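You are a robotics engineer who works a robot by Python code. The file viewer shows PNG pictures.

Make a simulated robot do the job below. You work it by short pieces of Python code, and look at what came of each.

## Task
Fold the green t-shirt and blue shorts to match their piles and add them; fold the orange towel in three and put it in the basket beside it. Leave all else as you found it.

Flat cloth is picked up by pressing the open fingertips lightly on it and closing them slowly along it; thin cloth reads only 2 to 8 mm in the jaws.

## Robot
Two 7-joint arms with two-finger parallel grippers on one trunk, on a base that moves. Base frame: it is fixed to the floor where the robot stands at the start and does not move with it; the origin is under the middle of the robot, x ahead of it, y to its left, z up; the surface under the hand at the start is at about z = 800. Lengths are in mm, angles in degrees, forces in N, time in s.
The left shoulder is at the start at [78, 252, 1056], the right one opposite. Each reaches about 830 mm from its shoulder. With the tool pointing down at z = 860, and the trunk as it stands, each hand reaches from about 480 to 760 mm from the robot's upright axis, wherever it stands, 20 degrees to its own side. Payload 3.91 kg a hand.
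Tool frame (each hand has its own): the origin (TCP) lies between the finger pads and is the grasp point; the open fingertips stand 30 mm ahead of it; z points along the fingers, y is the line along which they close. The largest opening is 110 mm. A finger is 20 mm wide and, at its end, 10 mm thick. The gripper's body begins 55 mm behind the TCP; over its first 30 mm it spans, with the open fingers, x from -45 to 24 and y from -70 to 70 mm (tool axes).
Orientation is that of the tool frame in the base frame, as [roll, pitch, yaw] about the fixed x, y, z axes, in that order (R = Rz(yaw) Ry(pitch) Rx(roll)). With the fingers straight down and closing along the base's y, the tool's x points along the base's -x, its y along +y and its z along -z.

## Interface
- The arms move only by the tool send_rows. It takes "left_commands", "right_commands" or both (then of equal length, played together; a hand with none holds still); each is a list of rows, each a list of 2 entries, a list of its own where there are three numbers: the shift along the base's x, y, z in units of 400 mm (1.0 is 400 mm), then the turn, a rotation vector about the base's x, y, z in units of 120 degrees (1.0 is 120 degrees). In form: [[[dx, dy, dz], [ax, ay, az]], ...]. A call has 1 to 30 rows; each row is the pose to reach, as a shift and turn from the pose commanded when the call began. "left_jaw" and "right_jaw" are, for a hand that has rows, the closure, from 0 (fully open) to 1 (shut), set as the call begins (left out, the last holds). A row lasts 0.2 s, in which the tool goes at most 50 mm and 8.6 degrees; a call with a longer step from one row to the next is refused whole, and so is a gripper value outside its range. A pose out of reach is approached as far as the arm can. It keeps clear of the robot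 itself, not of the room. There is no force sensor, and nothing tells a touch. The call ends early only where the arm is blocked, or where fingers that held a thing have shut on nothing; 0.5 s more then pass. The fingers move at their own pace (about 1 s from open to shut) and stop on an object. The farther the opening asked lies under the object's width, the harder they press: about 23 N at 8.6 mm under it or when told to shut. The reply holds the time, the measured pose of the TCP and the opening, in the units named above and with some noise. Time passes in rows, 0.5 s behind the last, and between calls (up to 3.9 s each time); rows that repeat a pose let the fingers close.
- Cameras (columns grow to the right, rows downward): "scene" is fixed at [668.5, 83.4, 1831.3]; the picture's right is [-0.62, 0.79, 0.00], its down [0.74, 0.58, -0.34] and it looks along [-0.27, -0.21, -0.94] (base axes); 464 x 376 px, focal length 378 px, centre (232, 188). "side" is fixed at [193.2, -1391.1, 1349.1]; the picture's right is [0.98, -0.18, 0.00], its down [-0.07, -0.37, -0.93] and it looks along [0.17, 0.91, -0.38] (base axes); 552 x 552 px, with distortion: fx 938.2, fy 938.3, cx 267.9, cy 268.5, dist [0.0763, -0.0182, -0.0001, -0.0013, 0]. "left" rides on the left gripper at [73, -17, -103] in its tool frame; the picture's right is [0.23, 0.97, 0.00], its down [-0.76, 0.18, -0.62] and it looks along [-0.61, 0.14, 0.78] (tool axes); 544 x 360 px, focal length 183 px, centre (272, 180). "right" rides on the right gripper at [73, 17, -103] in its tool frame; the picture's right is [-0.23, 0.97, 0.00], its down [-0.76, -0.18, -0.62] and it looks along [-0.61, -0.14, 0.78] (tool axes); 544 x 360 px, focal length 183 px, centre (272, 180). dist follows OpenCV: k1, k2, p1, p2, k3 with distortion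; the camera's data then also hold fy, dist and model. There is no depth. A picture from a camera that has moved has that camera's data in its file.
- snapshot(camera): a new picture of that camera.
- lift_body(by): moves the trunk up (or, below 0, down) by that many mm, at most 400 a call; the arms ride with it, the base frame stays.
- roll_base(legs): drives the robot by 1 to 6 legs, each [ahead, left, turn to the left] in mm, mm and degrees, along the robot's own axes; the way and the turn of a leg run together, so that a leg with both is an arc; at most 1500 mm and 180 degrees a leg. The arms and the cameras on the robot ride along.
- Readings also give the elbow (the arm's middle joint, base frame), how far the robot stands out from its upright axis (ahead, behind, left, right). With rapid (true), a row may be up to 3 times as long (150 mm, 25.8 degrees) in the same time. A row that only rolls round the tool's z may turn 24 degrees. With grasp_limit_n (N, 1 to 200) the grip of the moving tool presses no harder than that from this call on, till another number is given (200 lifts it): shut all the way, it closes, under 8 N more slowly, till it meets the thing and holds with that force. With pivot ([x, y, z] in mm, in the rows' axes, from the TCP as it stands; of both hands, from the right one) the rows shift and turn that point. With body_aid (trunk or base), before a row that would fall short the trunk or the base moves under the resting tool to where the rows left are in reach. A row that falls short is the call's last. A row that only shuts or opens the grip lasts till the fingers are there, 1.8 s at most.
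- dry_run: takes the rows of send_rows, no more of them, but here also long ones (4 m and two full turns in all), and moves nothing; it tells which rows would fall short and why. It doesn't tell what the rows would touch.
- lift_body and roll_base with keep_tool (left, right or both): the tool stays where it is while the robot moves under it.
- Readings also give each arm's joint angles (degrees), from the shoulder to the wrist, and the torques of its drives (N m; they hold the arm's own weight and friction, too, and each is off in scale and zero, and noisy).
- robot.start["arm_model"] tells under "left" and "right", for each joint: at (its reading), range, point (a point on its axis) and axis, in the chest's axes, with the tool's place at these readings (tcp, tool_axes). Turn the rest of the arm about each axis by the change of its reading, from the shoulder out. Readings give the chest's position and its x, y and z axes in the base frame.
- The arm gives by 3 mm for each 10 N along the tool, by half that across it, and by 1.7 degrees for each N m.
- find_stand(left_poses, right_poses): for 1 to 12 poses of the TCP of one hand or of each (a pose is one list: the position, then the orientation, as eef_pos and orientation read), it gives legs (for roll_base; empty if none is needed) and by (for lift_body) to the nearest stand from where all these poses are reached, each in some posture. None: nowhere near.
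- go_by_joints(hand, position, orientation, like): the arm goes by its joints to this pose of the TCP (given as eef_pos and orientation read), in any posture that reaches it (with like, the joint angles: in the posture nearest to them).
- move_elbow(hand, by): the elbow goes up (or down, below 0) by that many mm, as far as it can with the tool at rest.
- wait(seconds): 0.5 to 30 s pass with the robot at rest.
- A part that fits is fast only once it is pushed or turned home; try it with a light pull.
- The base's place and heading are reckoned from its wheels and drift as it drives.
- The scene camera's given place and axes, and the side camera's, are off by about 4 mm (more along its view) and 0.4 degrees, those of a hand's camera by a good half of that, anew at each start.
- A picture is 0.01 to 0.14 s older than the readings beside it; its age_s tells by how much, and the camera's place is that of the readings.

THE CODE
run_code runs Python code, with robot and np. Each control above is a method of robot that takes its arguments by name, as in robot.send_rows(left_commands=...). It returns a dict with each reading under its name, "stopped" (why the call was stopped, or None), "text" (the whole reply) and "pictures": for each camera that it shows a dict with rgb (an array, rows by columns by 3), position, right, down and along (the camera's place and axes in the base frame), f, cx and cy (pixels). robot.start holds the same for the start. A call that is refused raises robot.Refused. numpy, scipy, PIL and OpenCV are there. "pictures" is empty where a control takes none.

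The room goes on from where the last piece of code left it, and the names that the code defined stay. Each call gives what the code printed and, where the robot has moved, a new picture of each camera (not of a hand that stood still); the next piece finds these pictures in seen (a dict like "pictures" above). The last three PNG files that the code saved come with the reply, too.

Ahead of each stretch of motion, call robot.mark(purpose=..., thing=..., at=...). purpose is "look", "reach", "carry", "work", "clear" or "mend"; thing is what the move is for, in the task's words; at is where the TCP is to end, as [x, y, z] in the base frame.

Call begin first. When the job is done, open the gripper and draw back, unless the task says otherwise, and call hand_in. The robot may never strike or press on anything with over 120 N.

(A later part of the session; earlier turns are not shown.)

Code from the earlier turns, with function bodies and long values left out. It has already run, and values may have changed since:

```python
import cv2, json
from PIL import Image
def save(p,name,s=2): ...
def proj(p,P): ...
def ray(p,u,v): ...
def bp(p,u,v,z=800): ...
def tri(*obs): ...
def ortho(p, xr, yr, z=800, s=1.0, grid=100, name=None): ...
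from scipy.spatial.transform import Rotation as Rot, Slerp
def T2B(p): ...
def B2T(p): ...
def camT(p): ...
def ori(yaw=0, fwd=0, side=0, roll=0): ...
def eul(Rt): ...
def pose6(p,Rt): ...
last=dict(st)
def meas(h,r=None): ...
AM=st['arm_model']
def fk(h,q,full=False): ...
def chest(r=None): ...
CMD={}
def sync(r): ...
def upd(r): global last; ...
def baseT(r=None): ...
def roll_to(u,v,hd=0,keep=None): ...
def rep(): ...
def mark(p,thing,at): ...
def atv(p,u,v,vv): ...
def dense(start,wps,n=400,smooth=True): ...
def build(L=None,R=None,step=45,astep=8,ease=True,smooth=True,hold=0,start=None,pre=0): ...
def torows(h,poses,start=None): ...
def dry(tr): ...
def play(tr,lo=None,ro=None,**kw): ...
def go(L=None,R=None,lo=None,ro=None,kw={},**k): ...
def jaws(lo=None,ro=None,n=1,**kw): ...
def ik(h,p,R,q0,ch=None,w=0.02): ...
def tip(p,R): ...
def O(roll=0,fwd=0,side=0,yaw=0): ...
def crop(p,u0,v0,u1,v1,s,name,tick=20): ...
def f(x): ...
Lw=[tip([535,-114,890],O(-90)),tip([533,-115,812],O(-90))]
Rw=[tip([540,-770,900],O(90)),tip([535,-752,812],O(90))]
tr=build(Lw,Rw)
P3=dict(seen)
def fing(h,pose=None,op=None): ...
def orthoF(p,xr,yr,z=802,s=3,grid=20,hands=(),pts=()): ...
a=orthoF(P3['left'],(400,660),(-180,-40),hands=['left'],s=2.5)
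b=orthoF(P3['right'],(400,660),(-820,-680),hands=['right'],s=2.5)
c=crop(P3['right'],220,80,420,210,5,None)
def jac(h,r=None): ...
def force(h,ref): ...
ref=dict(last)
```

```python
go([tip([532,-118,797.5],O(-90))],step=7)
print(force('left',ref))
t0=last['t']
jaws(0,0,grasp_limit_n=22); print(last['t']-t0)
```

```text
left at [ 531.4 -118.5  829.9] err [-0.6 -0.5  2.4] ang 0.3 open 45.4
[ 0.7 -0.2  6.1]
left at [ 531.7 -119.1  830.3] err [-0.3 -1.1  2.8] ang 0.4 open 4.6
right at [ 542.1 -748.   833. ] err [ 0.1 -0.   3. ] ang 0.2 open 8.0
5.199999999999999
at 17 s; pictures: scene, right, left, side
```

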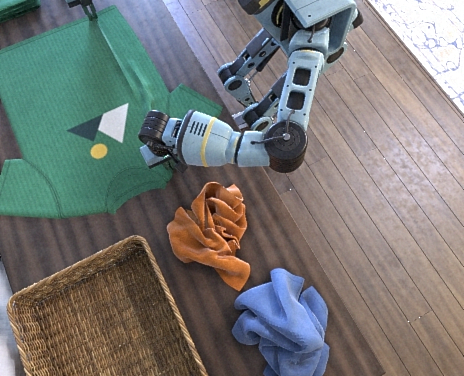

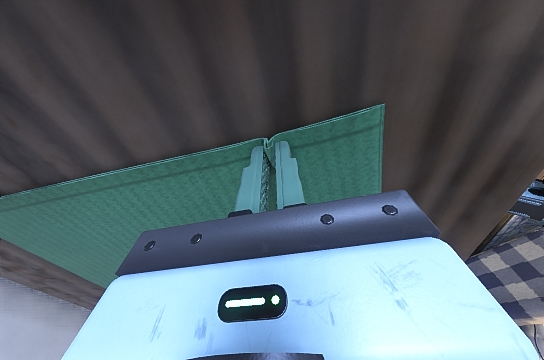

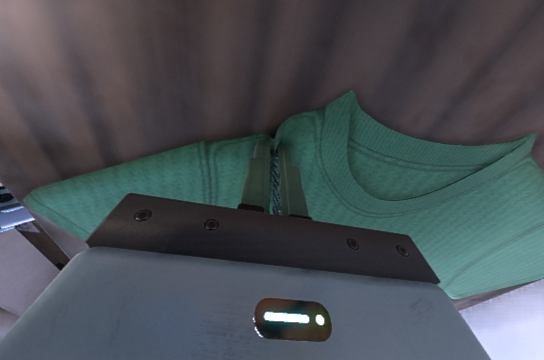

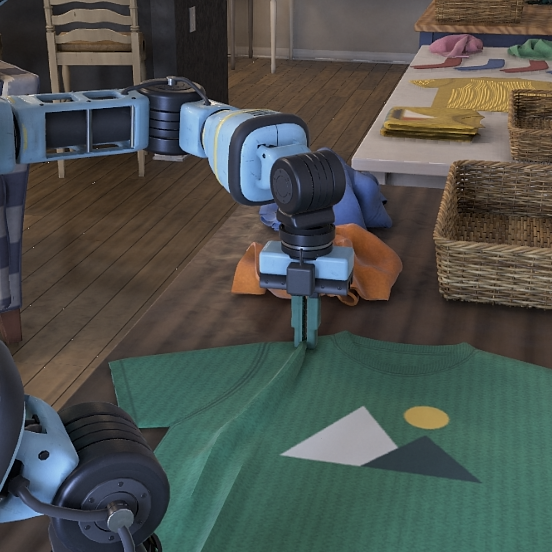

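```python
vL,vR=-118,-748
def both(u,z,fwd,du=0,dv=0): return tip([u-du/2,vL+dv,z],O(-90,fwd)),tip([u+du/2,vR+dv,z],O(90,fwd))
def path(*a):
    w=[both(*x) for x in a]; return [x[0] for x in w],[x[1] for x in w]
tr=build(*path((537,850,0,10),(545,1000,12,4),(535,1200,42),(515,1345,65)),step=35)
r=robot.dry_run(**{h+'_commands':torows(h,v) for h,v in tr.items()});print(r['text'])
mark('work','green t-shirt',[515,-430,1345])
go(*path((537,850,0,10),(545,960,8,4)),step=30,kw=dict(grasp_limit_n=200));
```

```text
every row is in reach
left at [ 538.6 -118.7  989.8] err [-0.2 -0.7  0.1] ang 0.1 open 4.4
right at [ 542.6 -748.5  990.4] err [-0.2 -0.5  0.7] ang 0.1 open 4.4
at 19 s; pictures: scene, right, left, side
```

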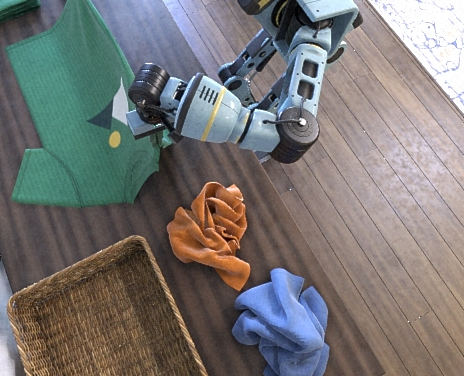

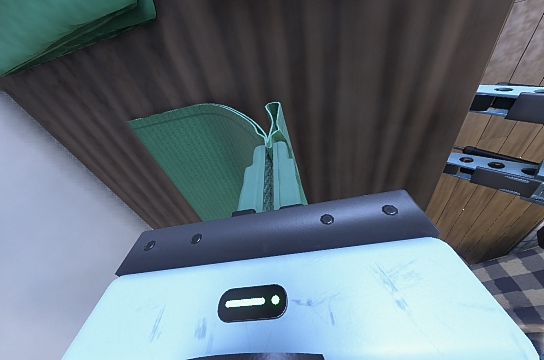

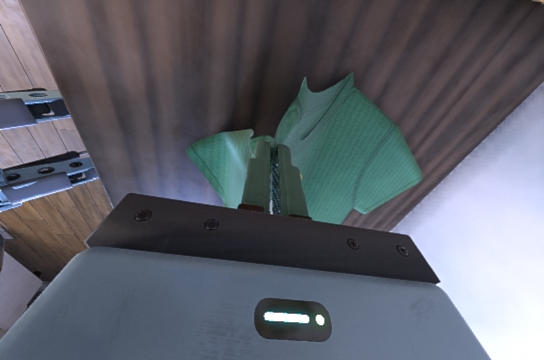

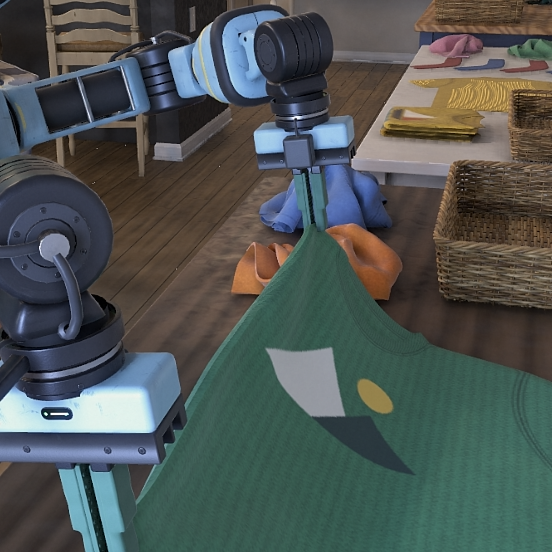

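```python
vL,vR=-115,-751
go(*path((542,1050,18),(535,1200,42),(515,1345,65)),step=32); rep()
```

```text
left at [ 487.5 -115.9 1357.5] err [-0.3 -0.9 -0.2] ang 0.1 open 4.2
right at [ 487.4 -751.2 1357.8] err [-0.4 -0.2  0.1] ang 0.3 open 4.2
left [ 487.5 -115.9 1357.5] z [ 0.9  0.  -0.4] y [ 0.4 -0.   0.9] open 4.2 q [158, 52, -60, 100, 74, -99, -48] elb [ 246.   67. 1199.]
right [ 487.4 -751.2 1357.8] z [ 0.9 -0.  -0.4] y [-0.4  0.  -0.9] open 4.2 q [25, 128, 57, 101, 97, -70, -45] elb [ 125. -933. 1276.]
t 22.9 base [  -2.  -434.9    0.1] chest [  59. -435. 1067.] out [520.0, 310.0, 580.0, 580.0] trunk [-318.0, 196.0]
at 23 s; pictures: scene, right, left, side
```

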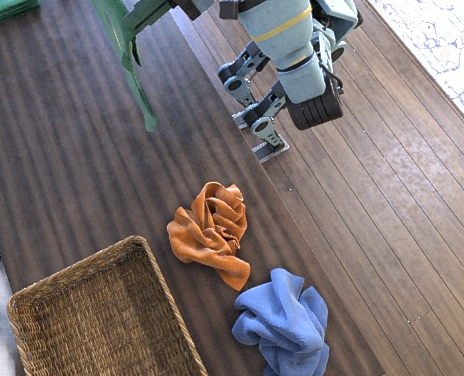

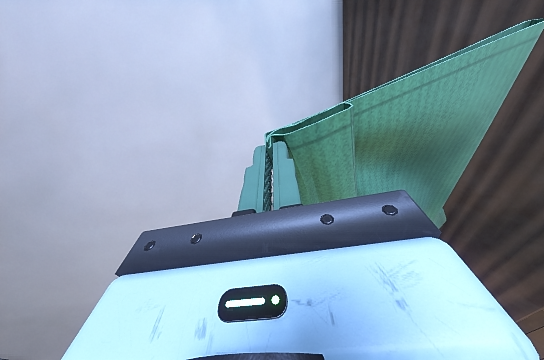

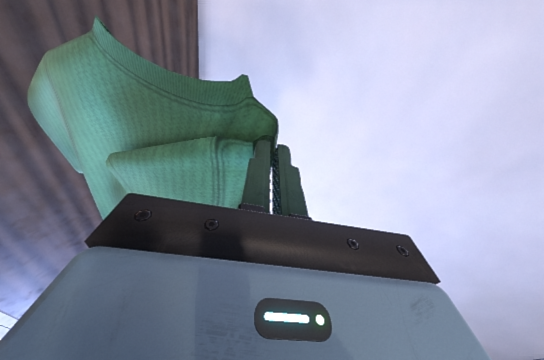

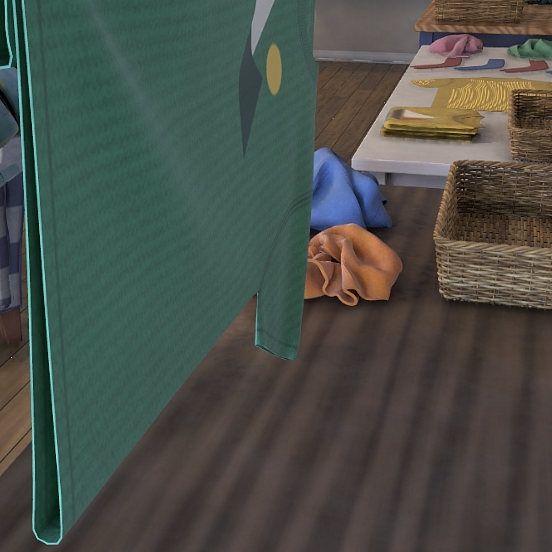

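```python
print(tri((camT(seen['scene']),151,131),(camT(seen['side']),293,360)))
mark('work','green t-shirt',[250,-430,1358])
r=roll_to(-235,-434,0); rep()
```

```text
(array([ 542.7, -232. ,  834.5]), [2.8178192967751996, 2.817819296775166])
base [-237.1 -435.1    0. ] None
left [ 254.3 -118.3 1357.2] z [ 0.9 -0.  -0.4] y [ 0.4 -0.   0.9] open 4.2 q [158, 52, -60, 100, 74, -99, -48] elb [  13.   65. 1199.]
right [ 250.7 -753.9 1357.4] z [ 0.9 -0.  -0.4] y [-0.4  0.  -0.9] open 4.2 q [25, 128, 57, 101, 97, -70, -45] elb [-113. -934. 1276.]
t 25.9 base [-237.1 -435.1    0. ] chest [-176. -435. 1066.] out [520.0, 310.0, 580.0, 580.0] trunk [-318.0, 196.0]
at 26 s; pictures: scene, right, left, side
```

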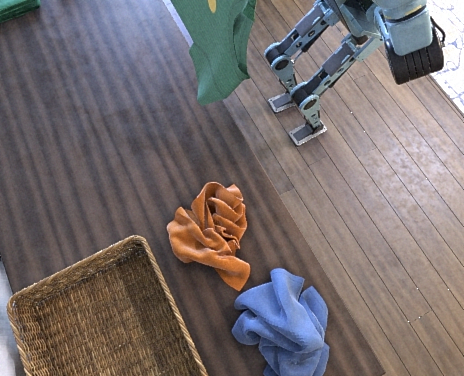

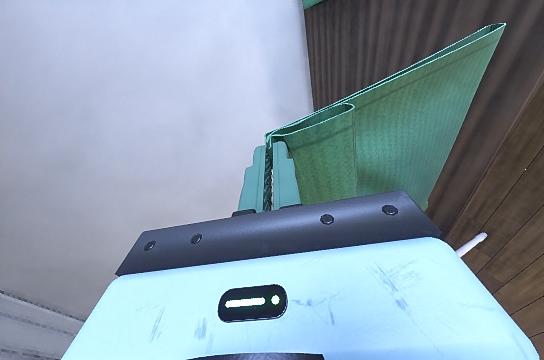

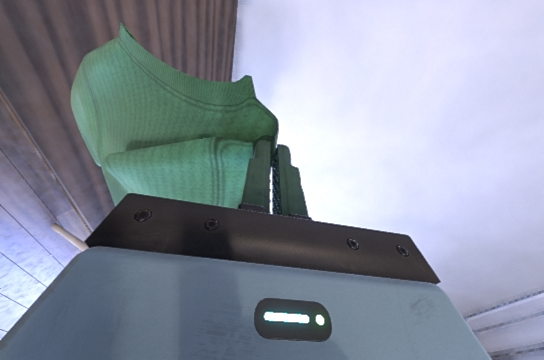

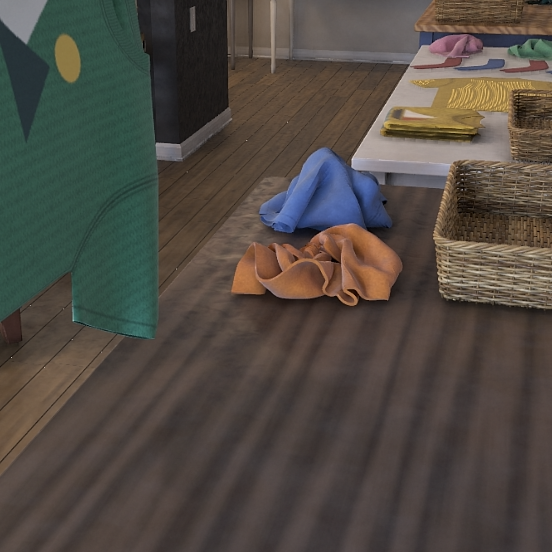

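```python
def rel(p,b,bnow=None):
    # a point given for a base at b=(u,v,hd) -> the same place relative to the base as it stands
    bn=baseT() if bnow is None else bnow
    Rz=Rot.from_euler('z',bn[2]-b[2],degrees=True).as_matrix()
    return (Rz@(np.asarray(p[0])-[b[0],b[1],0])+[bn[0],bn[1],0], Rz@p[1])
def test(L=None,R=None,b=None,**k):
    if b is not None:
        L=L and [rel(p,b) for p in L]; R=R and [rel(p,b) for p in R]
    tr=build(L,R,**k);n=len(next(iter(tr.values())));idx=np.unique(np.linspace(0,n-1,min(n,30)).round().astype(int))
    r=robot.dry_run(**{h+'_commands':torows(h,[v[i] for i in idx]) for h,v in tr.items()})
    print(b,r['text'][:600]); return r
for b in (-50,0,50,100):
    test([tip([700,-150,900],O(-90,20)),tip([330,-270,900],O(-90)),tip([330,-270,800],O(-90))],[tip([700,-750,900],O(90,20)),tip([440,-750,900],O(90)),tip([440,-750,800],O(90))],b=(b,-435,0))
```

```text
(-50, -435, 0) right hand would fall short: row 13 (row 13: joint 2 at its end (1 is at the shoulder); short by 15.0 mm and 6.0 degrees; another posture of the arm reaches the last pose; with body_aid the robot looks for a place from which the rows are in reach)
(0, -435, 0) every row is in reach
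(50, -435, 0) left hand would fall short: row 19, 20, 21, 22, 23 (row 19: joint 4 at its end (1 is at the shoulder); short by 13.0 mm and 0.0 degrees; the last pose is in reach with the trunk moved by 100.0 mm; with body_aid the robot looks for a place from which the rows are in reach)
(100, -435, 0) left hand would fall short: row 18, 19, 20, 21, 22, 23 (row 18: joint 4 at its end (1 is at the shoulder); short by 40.0 mm and 1.0 degrees; the last pose is in reach with the trunk moved by 150.0 mm; with body_aid the robot looks for a place from which the rows are in reach)
at 29 s; pictures: scene, side
```

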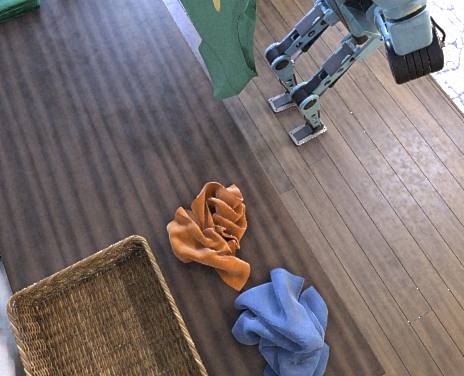

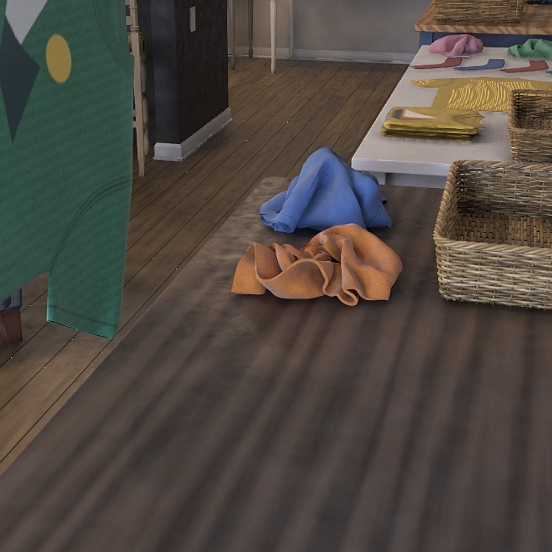

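```python
vL,vR=-118,-754
W=path((262,1300,63),(268,1268,62),(345,1232,60),(460,1130,57),(565,1035,55))
test(*W)
mark('work','green t-shirt',[565,-436,1035])
go(*W,step=26); rep()
```

```text
None every row is in reach
left at [ 539.7 -118.1 1052. ] err [-0.7 -0.1 -0.2] ang 0.5 open 4.2
right at [ 539.9 -753.5 1052. ] err [-0.5  0.5 -0.2] ang 0.3 open 4.2
left [ 539.7 -118.1 1052. ] z [ 0.8  0.  -0.6] y [ 0.6 -0.   0.8] open 4.2 q [125, 40, -74, 71, 56, -59, -55] elb [ 114.    8. 1074.]
right [ 539.9 -753.5 1052. ] z [ 0.8 -0.  -0.6] y [-0.6 -0.  -0.8] open 4.2 q [-28, 144, 56, 70, 81, -38, -44] elb [  96. -863. 1178.]
t 33.1 base [-237.3 -435.1    0. ] chest [-177. -434. 1067.] out [810.0, 310.0, 520.0, 510.0] trunk [-318.0, 196.0]
at 33 s; pictures: scene, right, left, side
```

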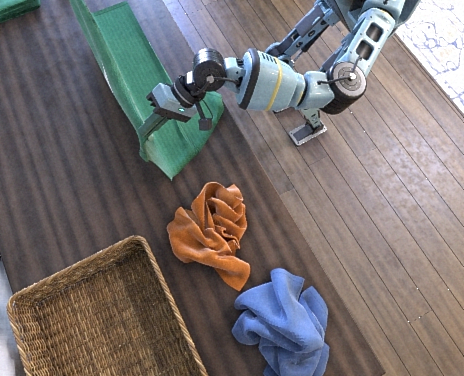

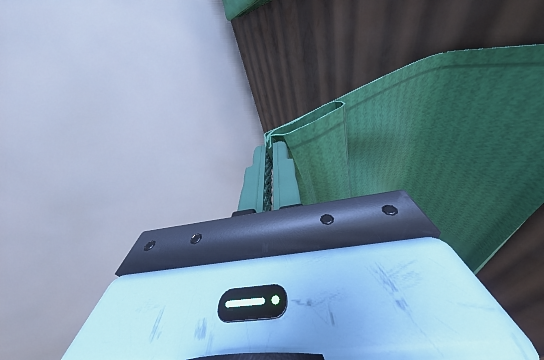

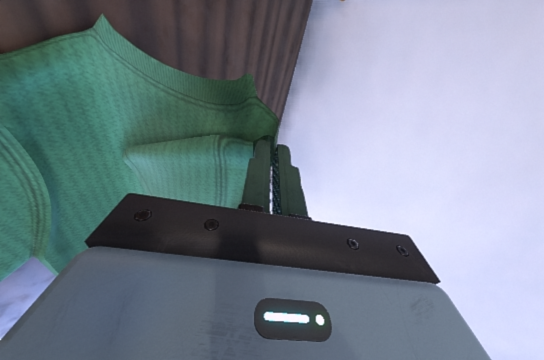

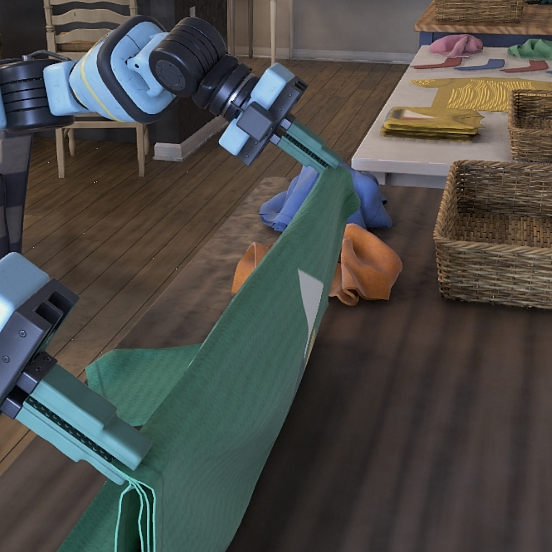

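```python
r=roll_to(115,-435,0,keep='both'); sync(r); rep()
W=path((660,945,38),(750,865,22),(803,822,15))
test(*W);
```

```text
base [  56.5 -434.6   -0.4] None
left [ 544.3 -118.  1052.5] z [ 0.8 -0.  -0.6] y [ 0.6 -0.   0.8] open 4.2 q [125, 77, -68, 138, 60, -79, -28] elb [ 236.  136. 1071.]
right [ 541.5 -754.1 1052.2] z [ 0.8 -0.  -0.6] y [-0.6  0.  -0.8] open 4.2 q [2, 105, 50, 138, 62, -66, -21] elb [  201. -1000.  1140.]
t 40.5 base [  56.5 -434.6   -0.4] chest [ 113. -433. 1066.] out [520.0, 310.0, 640.0, 640.0] trunk [-318.0, 196.0]
None right hand would fall short: row 8, 9 (row 8: joint 2 at its end (1 is at the shoulder); short by 8.0 mm and 1.0 degrees; another posture of the arm reaches the last pose; with body_aid the robot looks for a place from which the rows are in reach)
at 41 s; pictures: scene, left, side
```

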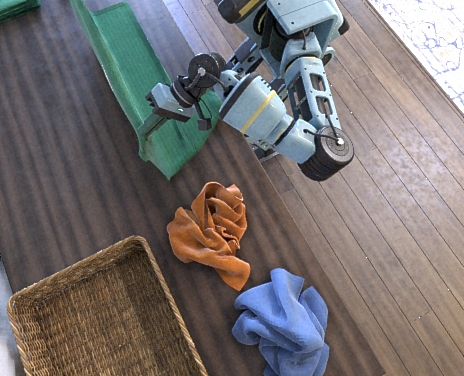

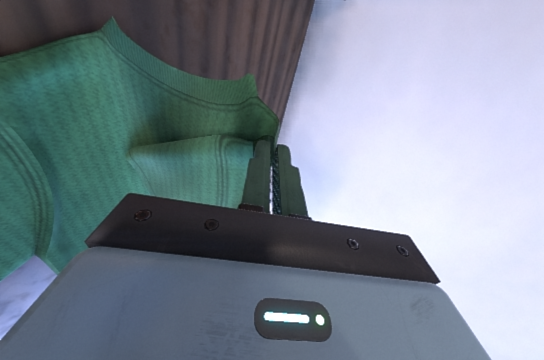

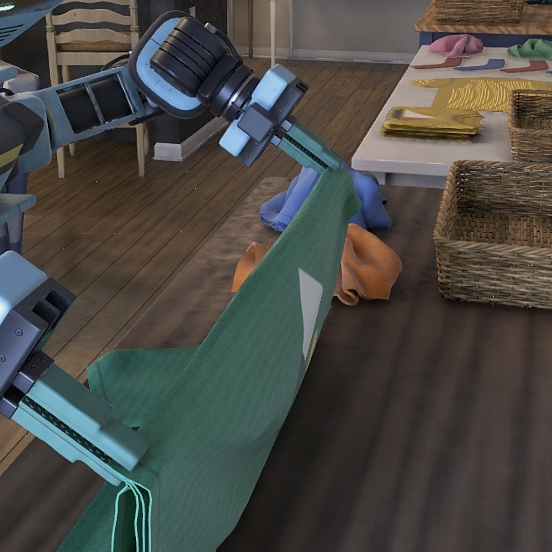

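```python
W=path((660,945,42),(750,865,30),(806,820,24))
r=test(*W)
if 'every row' in r['text']:
    mark('work','green t-shirt',[806,-436,845])
    go(*W,step=24); rep()
```

```text
None every row is in reach
left at [ 792.8 -118.   847.3] err [-1.   0.  -0.1] ang 0.1 open 4.2
right at [ 793.5 -753.9  847.4] err [-0.3  0.1 -0. ] ang 0.1 open 4.1
left [ 792.8 -118.   847.3] z [ 0.4  0.  -0.9] y [ 0.9 -0.   0.4] open 4.2 q [114, 34, -78, 58, 70, -70, -65] elb [ 422.  -23. 1016.]
right [ 793.5 -753.9  847.4] z [ 0.4  0.  -0.9] y [-0.9  0.  -0.4] open 4.1 q [-58, 147, 83, 56, 84, -62, -64] elb [ 423. -845. 1051.]
t 44.6 base [  56.5 -434.6   -0.4] chest [ 113. -433. 1066.] out [770.0, 310.0, 480.0, 480.0] trunk [-318.0, 196.0]
at 45 s; pictures: scene, right, left, side
```

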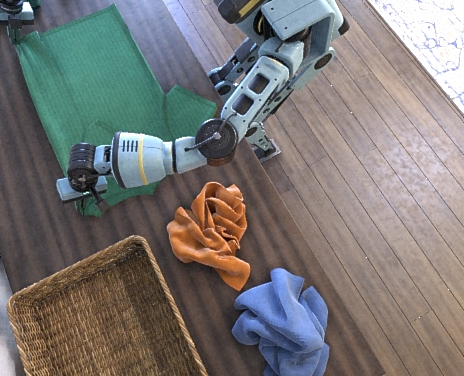

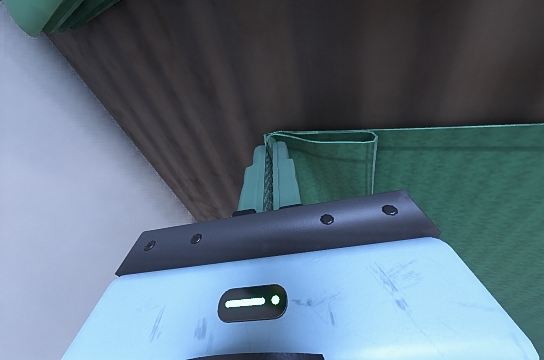

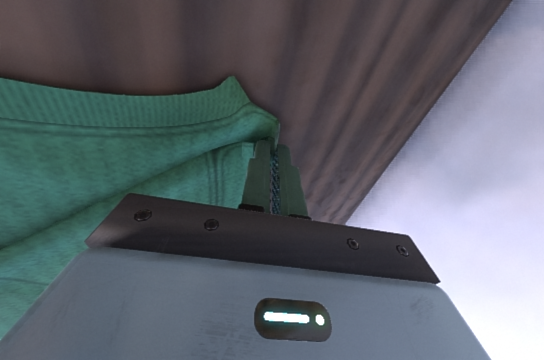

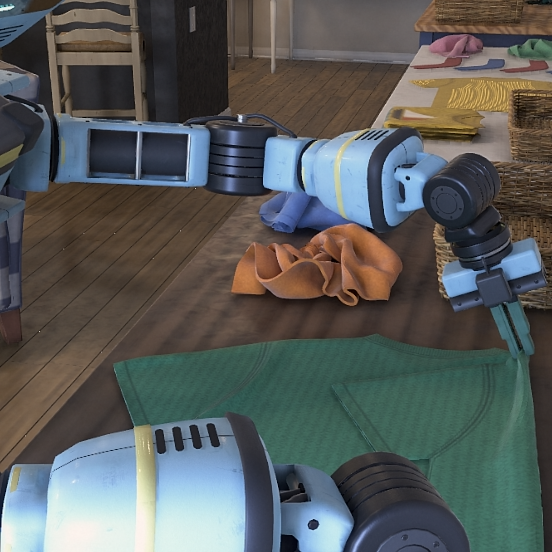

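```python
mark('clear','green t-shirt',[700,-436,1000])
jaws(32,32)
go([tip([806,-118,860],O(-90,22)),tip([700,-150,980],O(-90,10))],[tip([806,-754,860],O(90,22)),tip([680,-754,980],O(90,10))],step=40); rep()
```

```text
left at [ 793.  -118.3  847.6] err [-0.8 -0.3  0.2] ang 0.1 open 32.1
right at [ 793.6 -754.4  847.3] err [-0.2 -0.4 -0.1] ang 0.1 open 32.0
left at [ 795.  -118.1  868.5] err [ 100.2   31.9 -141. ] ang 13.0 open 32.1
right at [ 793.4 -755.4  857.7] err [ 118.6   -1.4 -151.8] ang 13.5 open 32.0
STOPPED None s the arm can: row 1 (row 1: joint 2 at its end (1 is at the shoulder); short by 11.0 mm and 1.0 degrees)
left joints allow a turn about the tool's z of: [100.0, -240.0]
right joints allow a turn about the tool's z of: [230.0, -100.0]
trunk travel left (down, up): [-318.0, 196.0]
robot x, y, heading: [-130.3, -418.4, -25.1]
stands out: [780.0, 310.0, 480.0, 470.0]
chest position: [-78.2, -441.0, 1066.2]
chest axes: [[0.7635, -0.3551, -0.5395], [0.4217, 0.9068, -0.0001], [0.4892, -0.2274, 0.842]]
Traceback (most recent call last):
  File "code24", line 4, in <module>
    go([tip([806,-118,860],O(-90,22)),tip([700,-150,980],O(-90,10))],[tip([806,-754,860],O(90,22)),tip([680,-754,980],O(90,10))],step=40); rep()
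    ~~^^^^^^^^^^^^^^^^^^^^^^^^^^^^^^^^^^^^^^^^^^^^^^^^^^^^^^^^^^^^^^^^^^^^^^^^^^^^^^^^^^^^^^^^^^^^^^^^^^^^^^^^^^^^^^^^^^^^^^^^^^^^^^^^^^^
  File "code9", line 53, in go
    def go(L=None,R=None,lo=None,ro=None,kw={},**k): return play(build(L,R,**k),lo,ro,**kw)
                                                            ~~~~^^^^^^^^^^^^^^^^^^^^^^^^^^^
  File "code9", line 51, in play
    print('STOPPED',r['stopped'],r['text'][-500:]); sync(r); raise RuntimeError('stopped')
                                                             ^^^^^^^^^^^^^^^^^^^^^^^^^^^^^
RuntimeError: stopped
at 46 s; pictures: scene, right, left, side
```

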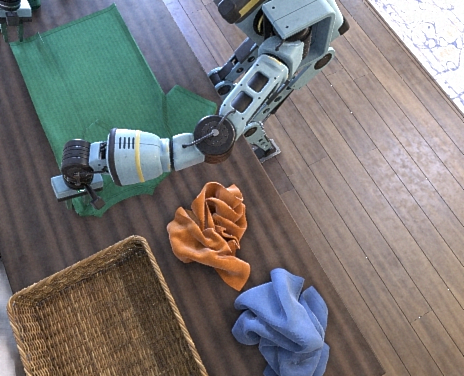

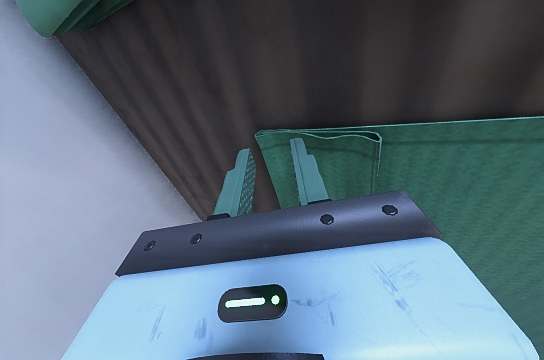

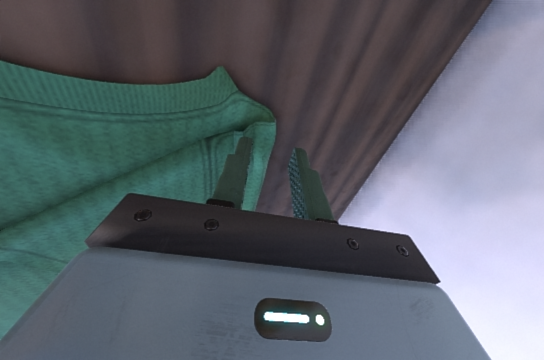

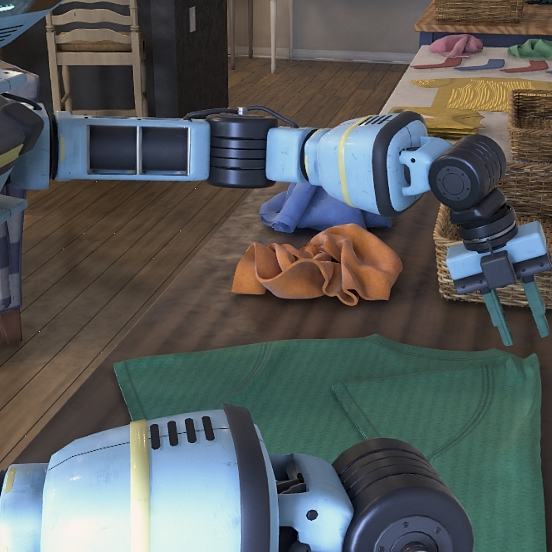

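```python
def check(tr,verbose=True):
    n=len(next(iter(tr.values())));idx=np.unique(np.linspace(0,n-1,min(n,30)).round().astype(int))
    r=robot.dry_run(**{h+'_commands':torows(h,[v[i] for i in idx]) for h,v in tr.items()})
    ok='every row is in reach' in r['text']
    if not ok and verbose: print(n,'rows',r['text'][:700])
    return ok
def go(L=None,R=None,lo=None,ro=None,kw={},force_=False,**k):
    tr=build(L,R,**k)
    if not check(tr) and not force_: raise RuntimeError('not in reach; nothing moved')
    return play(tr,lo,ro,**kw)
go([tip([770,-125,890],O(-90,24)),tip([520,-200,990],O(-90,0))],[tip([770,-754,875],O(90,26)),tip([600,-754,990],O(90,10))],lo=45,ro=45); rep()
```

```text
left at [ 519.4 -199.4 1020. ] err [-0.6  0.6 -0. ] ang 0.1 open 45.2
right at [ 594.9 -753.7 1020. ] err [0.1 0.3 0.5] ang 0.5 open 45.1
left [ 519.4 -199.4 1020. ] z [ 0.  0. -1.] y [1. 0. 0.] open 45.2 q [137, 49, -81, 110, 106, -105, -26] elb [ 363.   51. 1120.]
right [ 594.9 -753.7 1020. ] z [ 0.2 -0.  -1. ] y [-1.   0.  -0.2] open 45.1 q [-35, 125, 86, 99, 97, -95, -46] elb [ 329. -942. 1134.]
t 48.5 base [  56.5 -434.5   -0.4] chest [ 113. -433. 1066.] out [590.0, 310.0, 560.0, 580.0] trunk [-318.0, 196.0]
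at 48 s; pictures: scene, right, left, side
```

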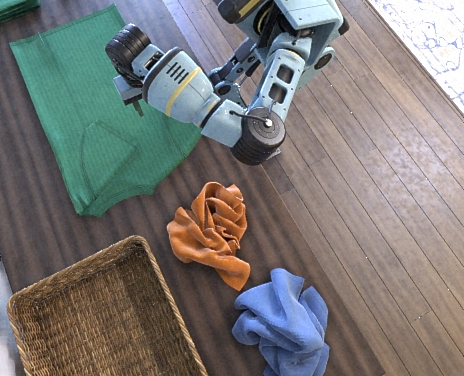

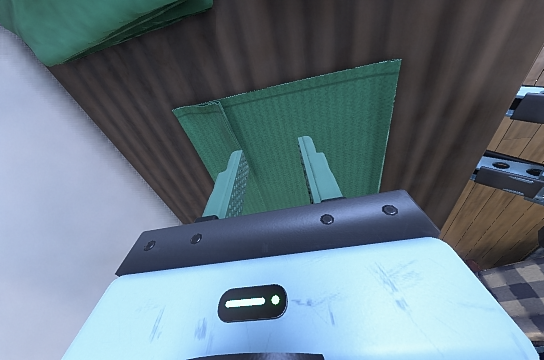

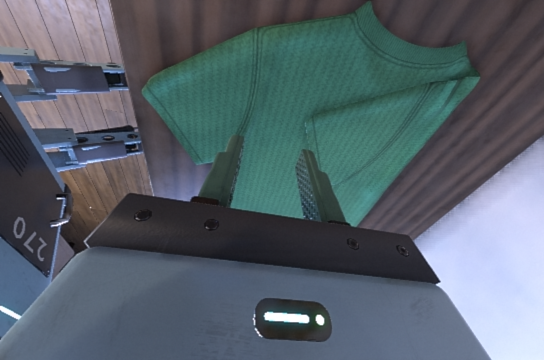

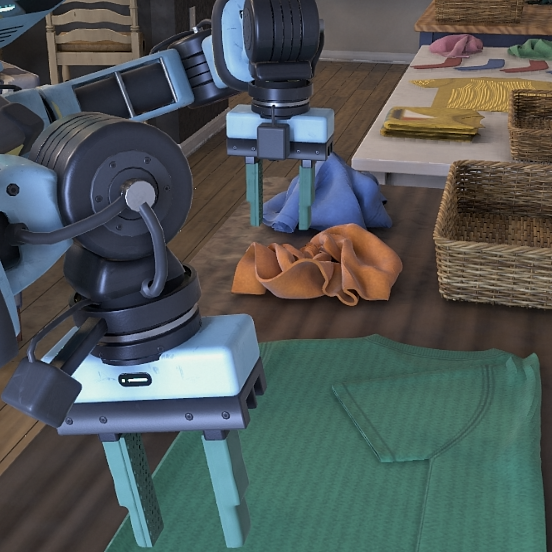

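```python
P4=dict(seen)
a=orthoF(P4['scene'],(250,900),(-820,-20),s=1,grid=50)
b=orthoF(P4['left'],(250,900),(-440,-20),s=1,grid=50)
c=orthoF(P4['right'],(250,900),(-820,-450),s=1,grid=50)
Image.fromarray(np.hstack([a,b,c])).save('a.png')
```

```text
at 48 s; pictures: a.png
```

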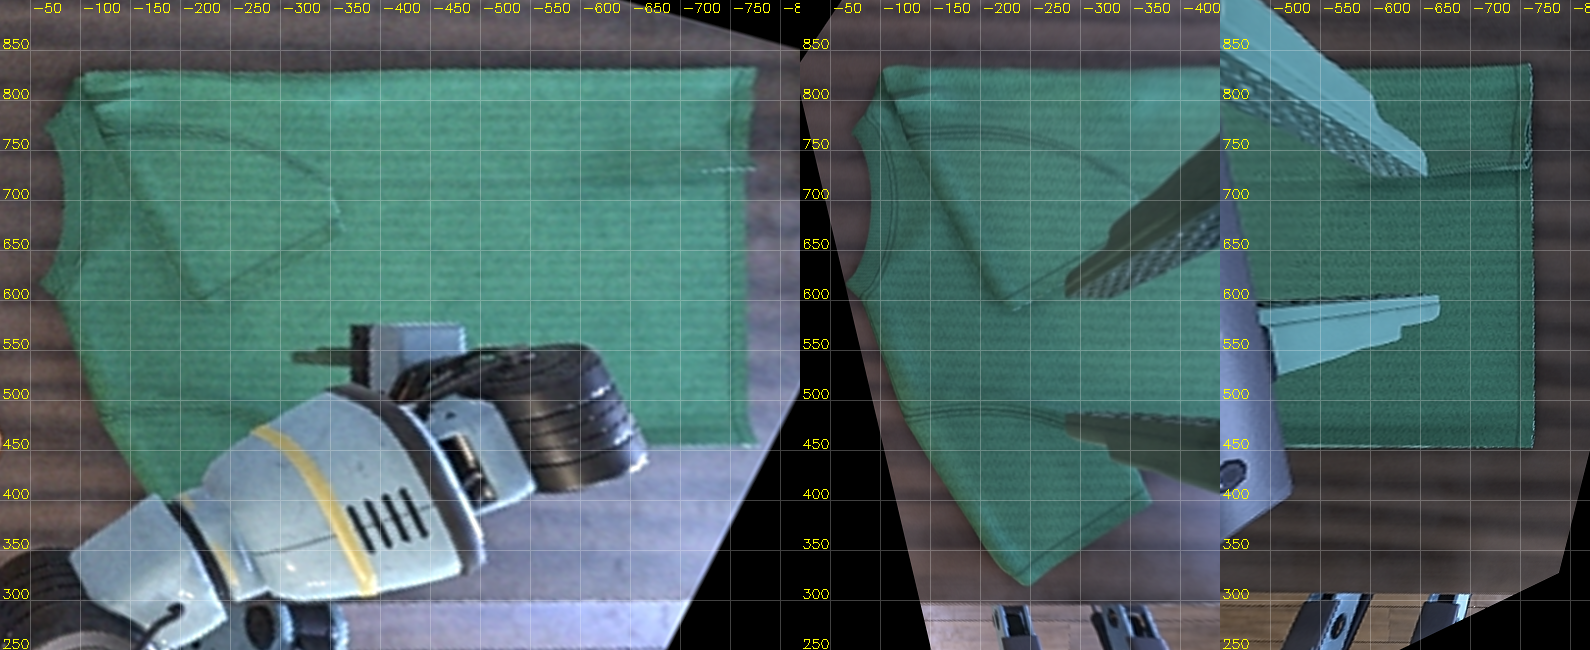

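```python
def elb(h,q,ch=None):
    c,Rc=ch or chest(); return c+Rc@fk(h,q,True)[2][3]
def iks(h,p,R,ch=None,n=25,seed=0):
    rg=np.array(AM[h]['range']);rs=np.random.RandomState(seed);out=[]
    for i in range(n):
        q0=rs.uniform(rg[:,0]*.8,rg[:,1]*.8)
        q,e=ik(h,p,R,q0,ch,w=0.001)
        if e<1: out.append((np.min(np.minimum(q-rg[:,0],rg[:,1]-q)),q))
    out.sort(key=lambda x:-x[0]); return out
pR=tip([472,-745,900],O(90))
for m,q in iks('right',*pR): print(round(m),q.round(),elb('right',q).round())
for sd in (0,12,20):
    test([tip([360,-250,880],O(-90,0,sd)),tip([352,-252,800],O(-90,0,sd))])
```

```text
20 [ -4. 122.  38. 124. -70.  74. 141.] [ 262. -958. 1196.]
20 [  1. 126.  32. 124. -67.  69. 139.] [ 260. -947. 1217.]
20 [ -2. 124.  35. 124. 111. -72. -40.] [ 261. -953. 1206.]
20 [ -4. 122.  38. 124. 110. -74. -39.] [ 262. -958. 1196.]
20 [-21. 115.  60. 124. 104. -85. -36.] [ 269. -977. 1139.]
20 [-31. 113.  72. 124. 102. -90. -35.] [ 273. -981. 1116.]
20 [-38. 112.  80. 124. 100. -93. -34.] [ 276. -982. 1100.]
18 [  3. 129.  28. 124. -65.  66. 137.] [ 258. -937. 1232.]
15 [  6. 132.  23. 124. 117. -63. -44.] [ 257. -926. 1248.]
12 [  8. 135.  20. 124. -60.  59. 133.] [ 257. -912. 1265.]
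5 [ 10. 142.  14. 124. 127. -53. -52.] [ 256. -885. 1291.]
3 [ 11. 144.  12. 124. -52.  51. 127.] [ 257. -876. 1298.]
3 [  99.   62.  -50.  124.   92. -112.  -32.] [ 296. -970. 1004.]
3 [  99.   62.  -50.  124.   92. -112.  -32.] [ 296. -970. 1004.]
None left hand would fall short: row 5, 6, 7, 8 (row 5: joint 4 at its end (1 is at the shoulder); short by 10.0 mm and 0.0 degrees; the last pose is in reach with the trunk moved by 100.0 mm; with body_aid the robot looks for a place from which the rows are in reach)
None left hand would fall short: row 6, 7, 8 (row 6: joint 4 at its end (1 is at the shoulder); short by 11.0 mm and 0.0 degrees; the last pose is in reach with the trunk moved by 50.0 mm; with body_aid the robot looks for a place from which the rows are in reach)
None every row is in reach
at 48 s; pictures: scene, side
```

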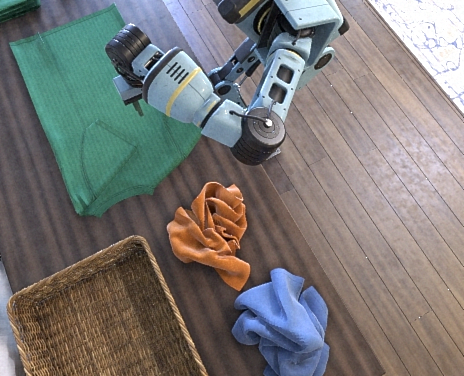

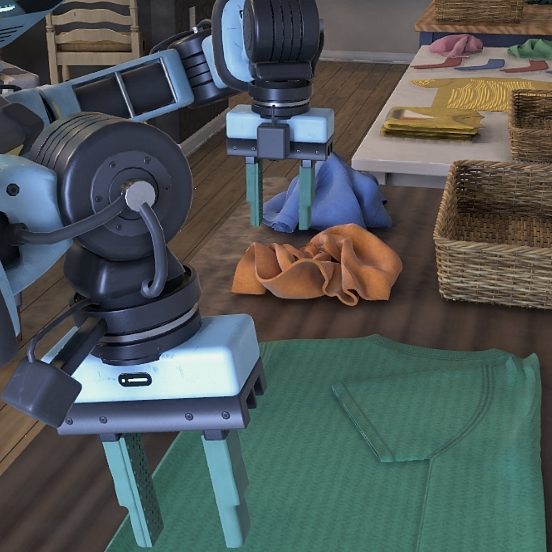

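```python
pR=tip([474,-745,920],O(90))
q,e=ik('right',*pR,np.array([135,65,-100,124,103,-90,-35.]));print(q,e)
def gj(h,pose,like=None):
    p6=pose6(*pose); kw=dict(like=[float(a) for a in like]) if like is not None else {}
    r=upd(robot.go_by_joints(hand=h,position=p6[:3],orientation=p6[3:],**kw)); CMD[h]=meas(h)
    if np.linalg.norm(CMD[h][0]-pose[0])<3: CMD[h]=(np.asarray(pose[0],float),pose[1])
    print(r['stopped']); return r
mark('reach','green t-shirt',pR[0])
gj('right',pR,q); rep()
```

```text
[141.9  67.  -96.3 122.7 102.5 -95.6 -34.3] 0.0007727368823824129
None
left [ 519.7 -199.4 1019.8] z [-0. -0. -1.] y [ 1.  0. -0.] open 45.2 q [138, 49, -82, 110, 106, -105, -26] elb [ 362.   51. 1122.]
right [ 474.1 -744.4  949.6] z [ 0.  0. -1.] y [-1.  0. -0.] open 45.1 q [138, 67, -92, 123, 102, -97, -34] elb [ 279. -981. 1096.]
t 55.4 base [  56.5 -434.5   -0.4] chest [ 113. -433. 1066.] out [520.0, 310.0, 560.0, 620.0] trunk [-318.0, 196.0]
at 55 s; pictures: scene, right, side
```

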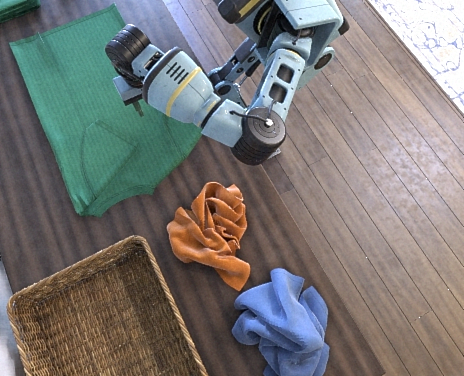

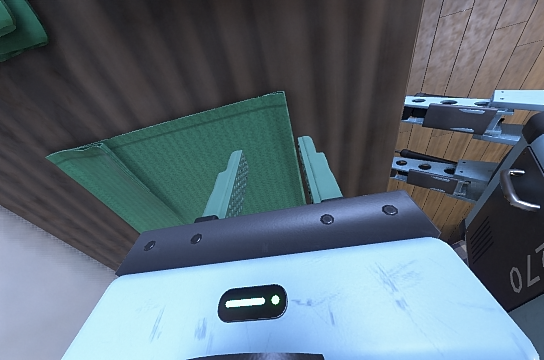

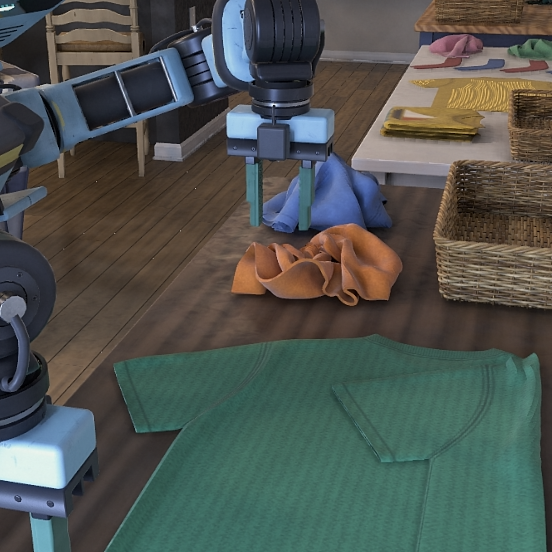

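```python
mark('reach','green t-shirt',[360,-262,829])
go([tip([375,-250,880],O(-90,0,20)),tip([361,-252,815],O(-90,0,20))],[tip([477,-746,870],O(90)),tip([478,-747,815],O(90))],lo=36,ro=36)
ref=dict(last)
go([tip([361,-252,801.5],O(-90,0,20))],[tip([478,-747,800.5],O(90))],step=8)
print(force('left',ref),force('right',ref))
```

```text
left at [ 360.1 -262.4  842.8] err [-0.9 -0.2 -0.4] ang 0.1 open 36.2
right at [ 478.  -746.9  844.6] err [ 0.   0.1 -0.4] ang 0.2 open 36.0
left at [ 360.2 -262.7  832.5] err [-0.8 -0.4  2.8] ang 0.1 open 36.2
right at [ 478.1 -746.6  831.8] err [0.1 0.4 1.3] ang 0.3 open 36.0
[-0.9 -1.3 11.2] [-1.6 -3.   4. ]
at 58 s; pictures: scene, right, left, side
```

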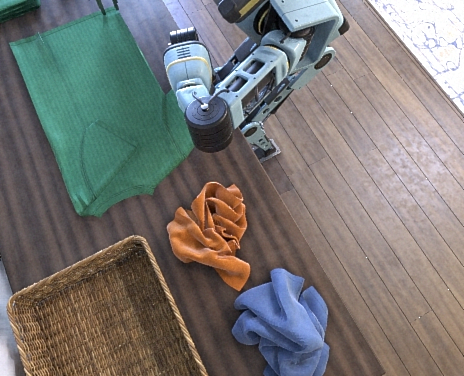

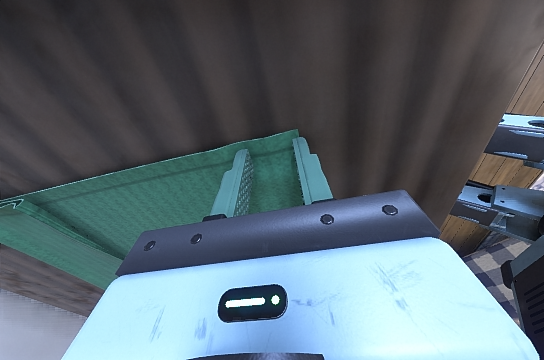

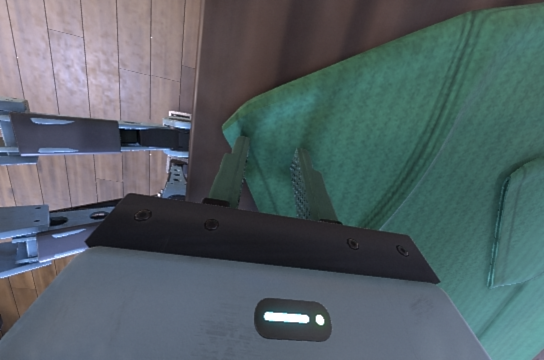

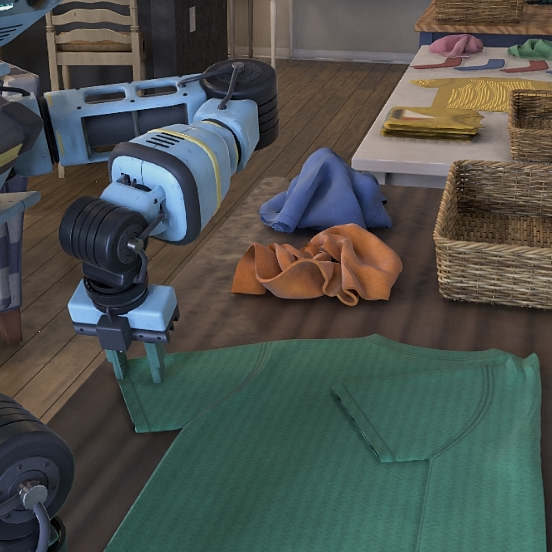

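```python
def pinch(dL=None,dR=None,lim=22,n=4,hold=4):
    tr={}
    for h,d in(('left',dL),('right',dR)):
        if d is not None:
            p,R=CMD[h]; tr[h]=[(p+np.array(d,float)*min(1,(i+1)/n),R) for i in range(n+hold)]
    return play(tr,0 if dL is not None else None,0 if dR is not None else None,grasp_limit_n=lim)
pinch([14,0,.5],[14,0,-.5]);
```

```text
left at [ 374.2 -262.9  832.5] err [-0.8 -0.6  2.3] ang 0.3 open 2.4
right at [ 491.2 -746.8  831.9] err [-0.8  0.2  1.9] ang 0.3 open 7.1
at 60 s; pictures: scene, right, left, side
```

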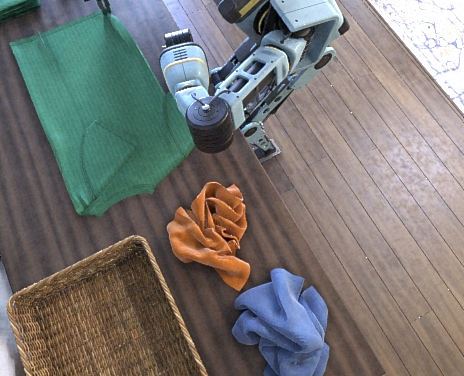

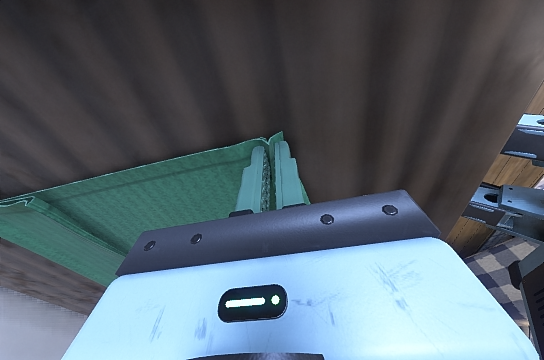

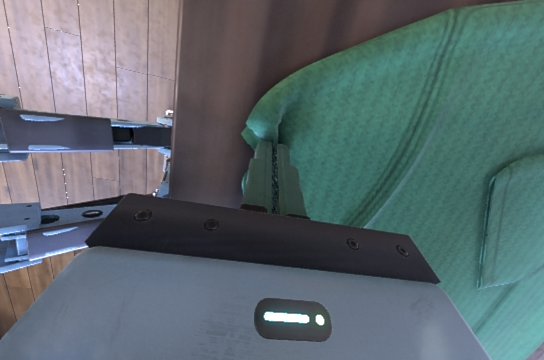

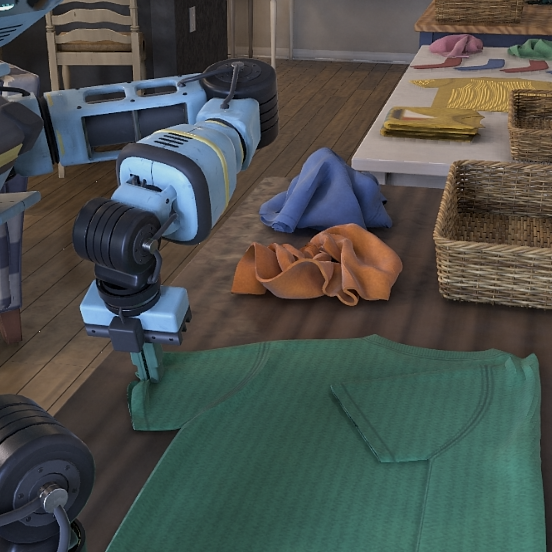

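```python
Lw=[];Rw=[]
for a in (25,55,90,125,150,168):
    t=a/168;c_,s_=np.cos(np.radians(a)),np.sin(np.radians(a))
    Lw.append(tip([551-176*c_,-252,802+168*s_-(12 if a==168 else 0)],O(-90,8*t,20*max(0,1-1.4*t))))
    Rw.append(tip([549-57*c_,-747,802+62*s_+8*t],O(90,0)))
print(Lw[-1][0],Rw[-1][0])
mark('work','green t-shirt',Lw[-1][0])
go(Lw,Rw,step=26,kw=dict(grasp_limit_n=200));
```

```text
[ 719.  -252.   854.6] [ 604.8 -747.   852.9]
left at [ 718.3 -252.1  854.5] err [-0.7 -0.1 -0.1] ang 0.2 open 2.2
right at [ 604.6 -747.2  852.8] err [-0.2 -0.2 -0.1] ang 0.3 open 3.6
at 65 s; pictures: scene, right, left, side
```

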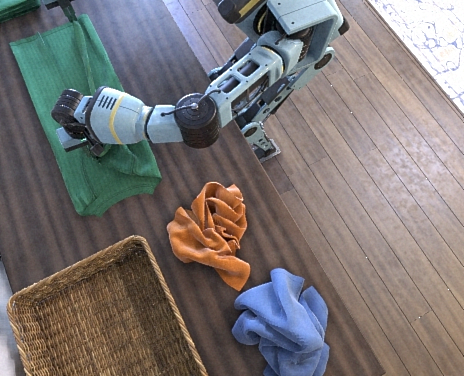

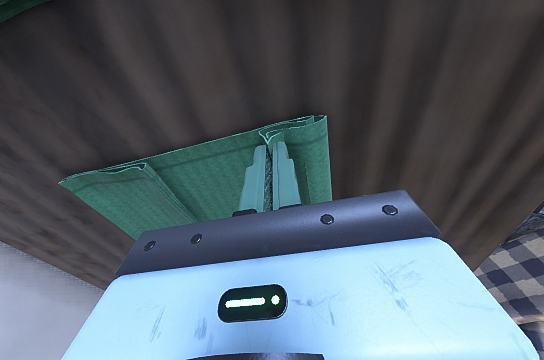

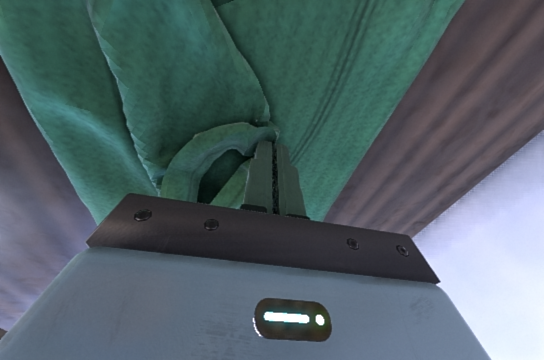

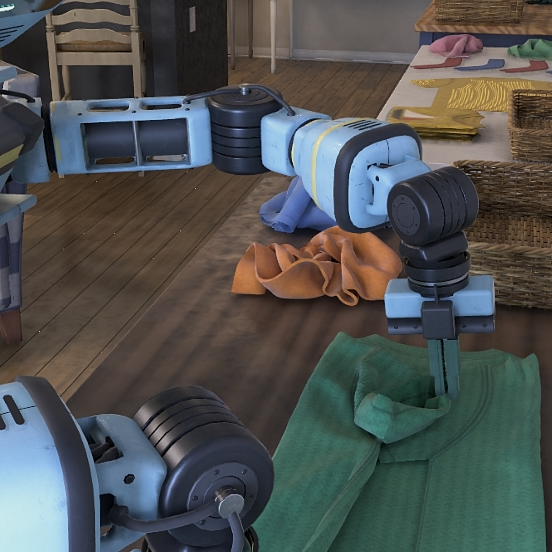

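```python
P5=dict(seen)
a=orthoF(P5['scene'],(450,900),(-820,-20),z=806,s=1.6,grid=50)
Image.fromarray(a).save('a.png')
b=crop(P5['side'],240,310,552,552,3,None); c=crop(P5['right'],180,60,380,241,4,None)
Image.fromarray(np.hstack([b[:724],c])).save('b.png')
```

```text
at 65 s; pictures: a.png, b.png
```

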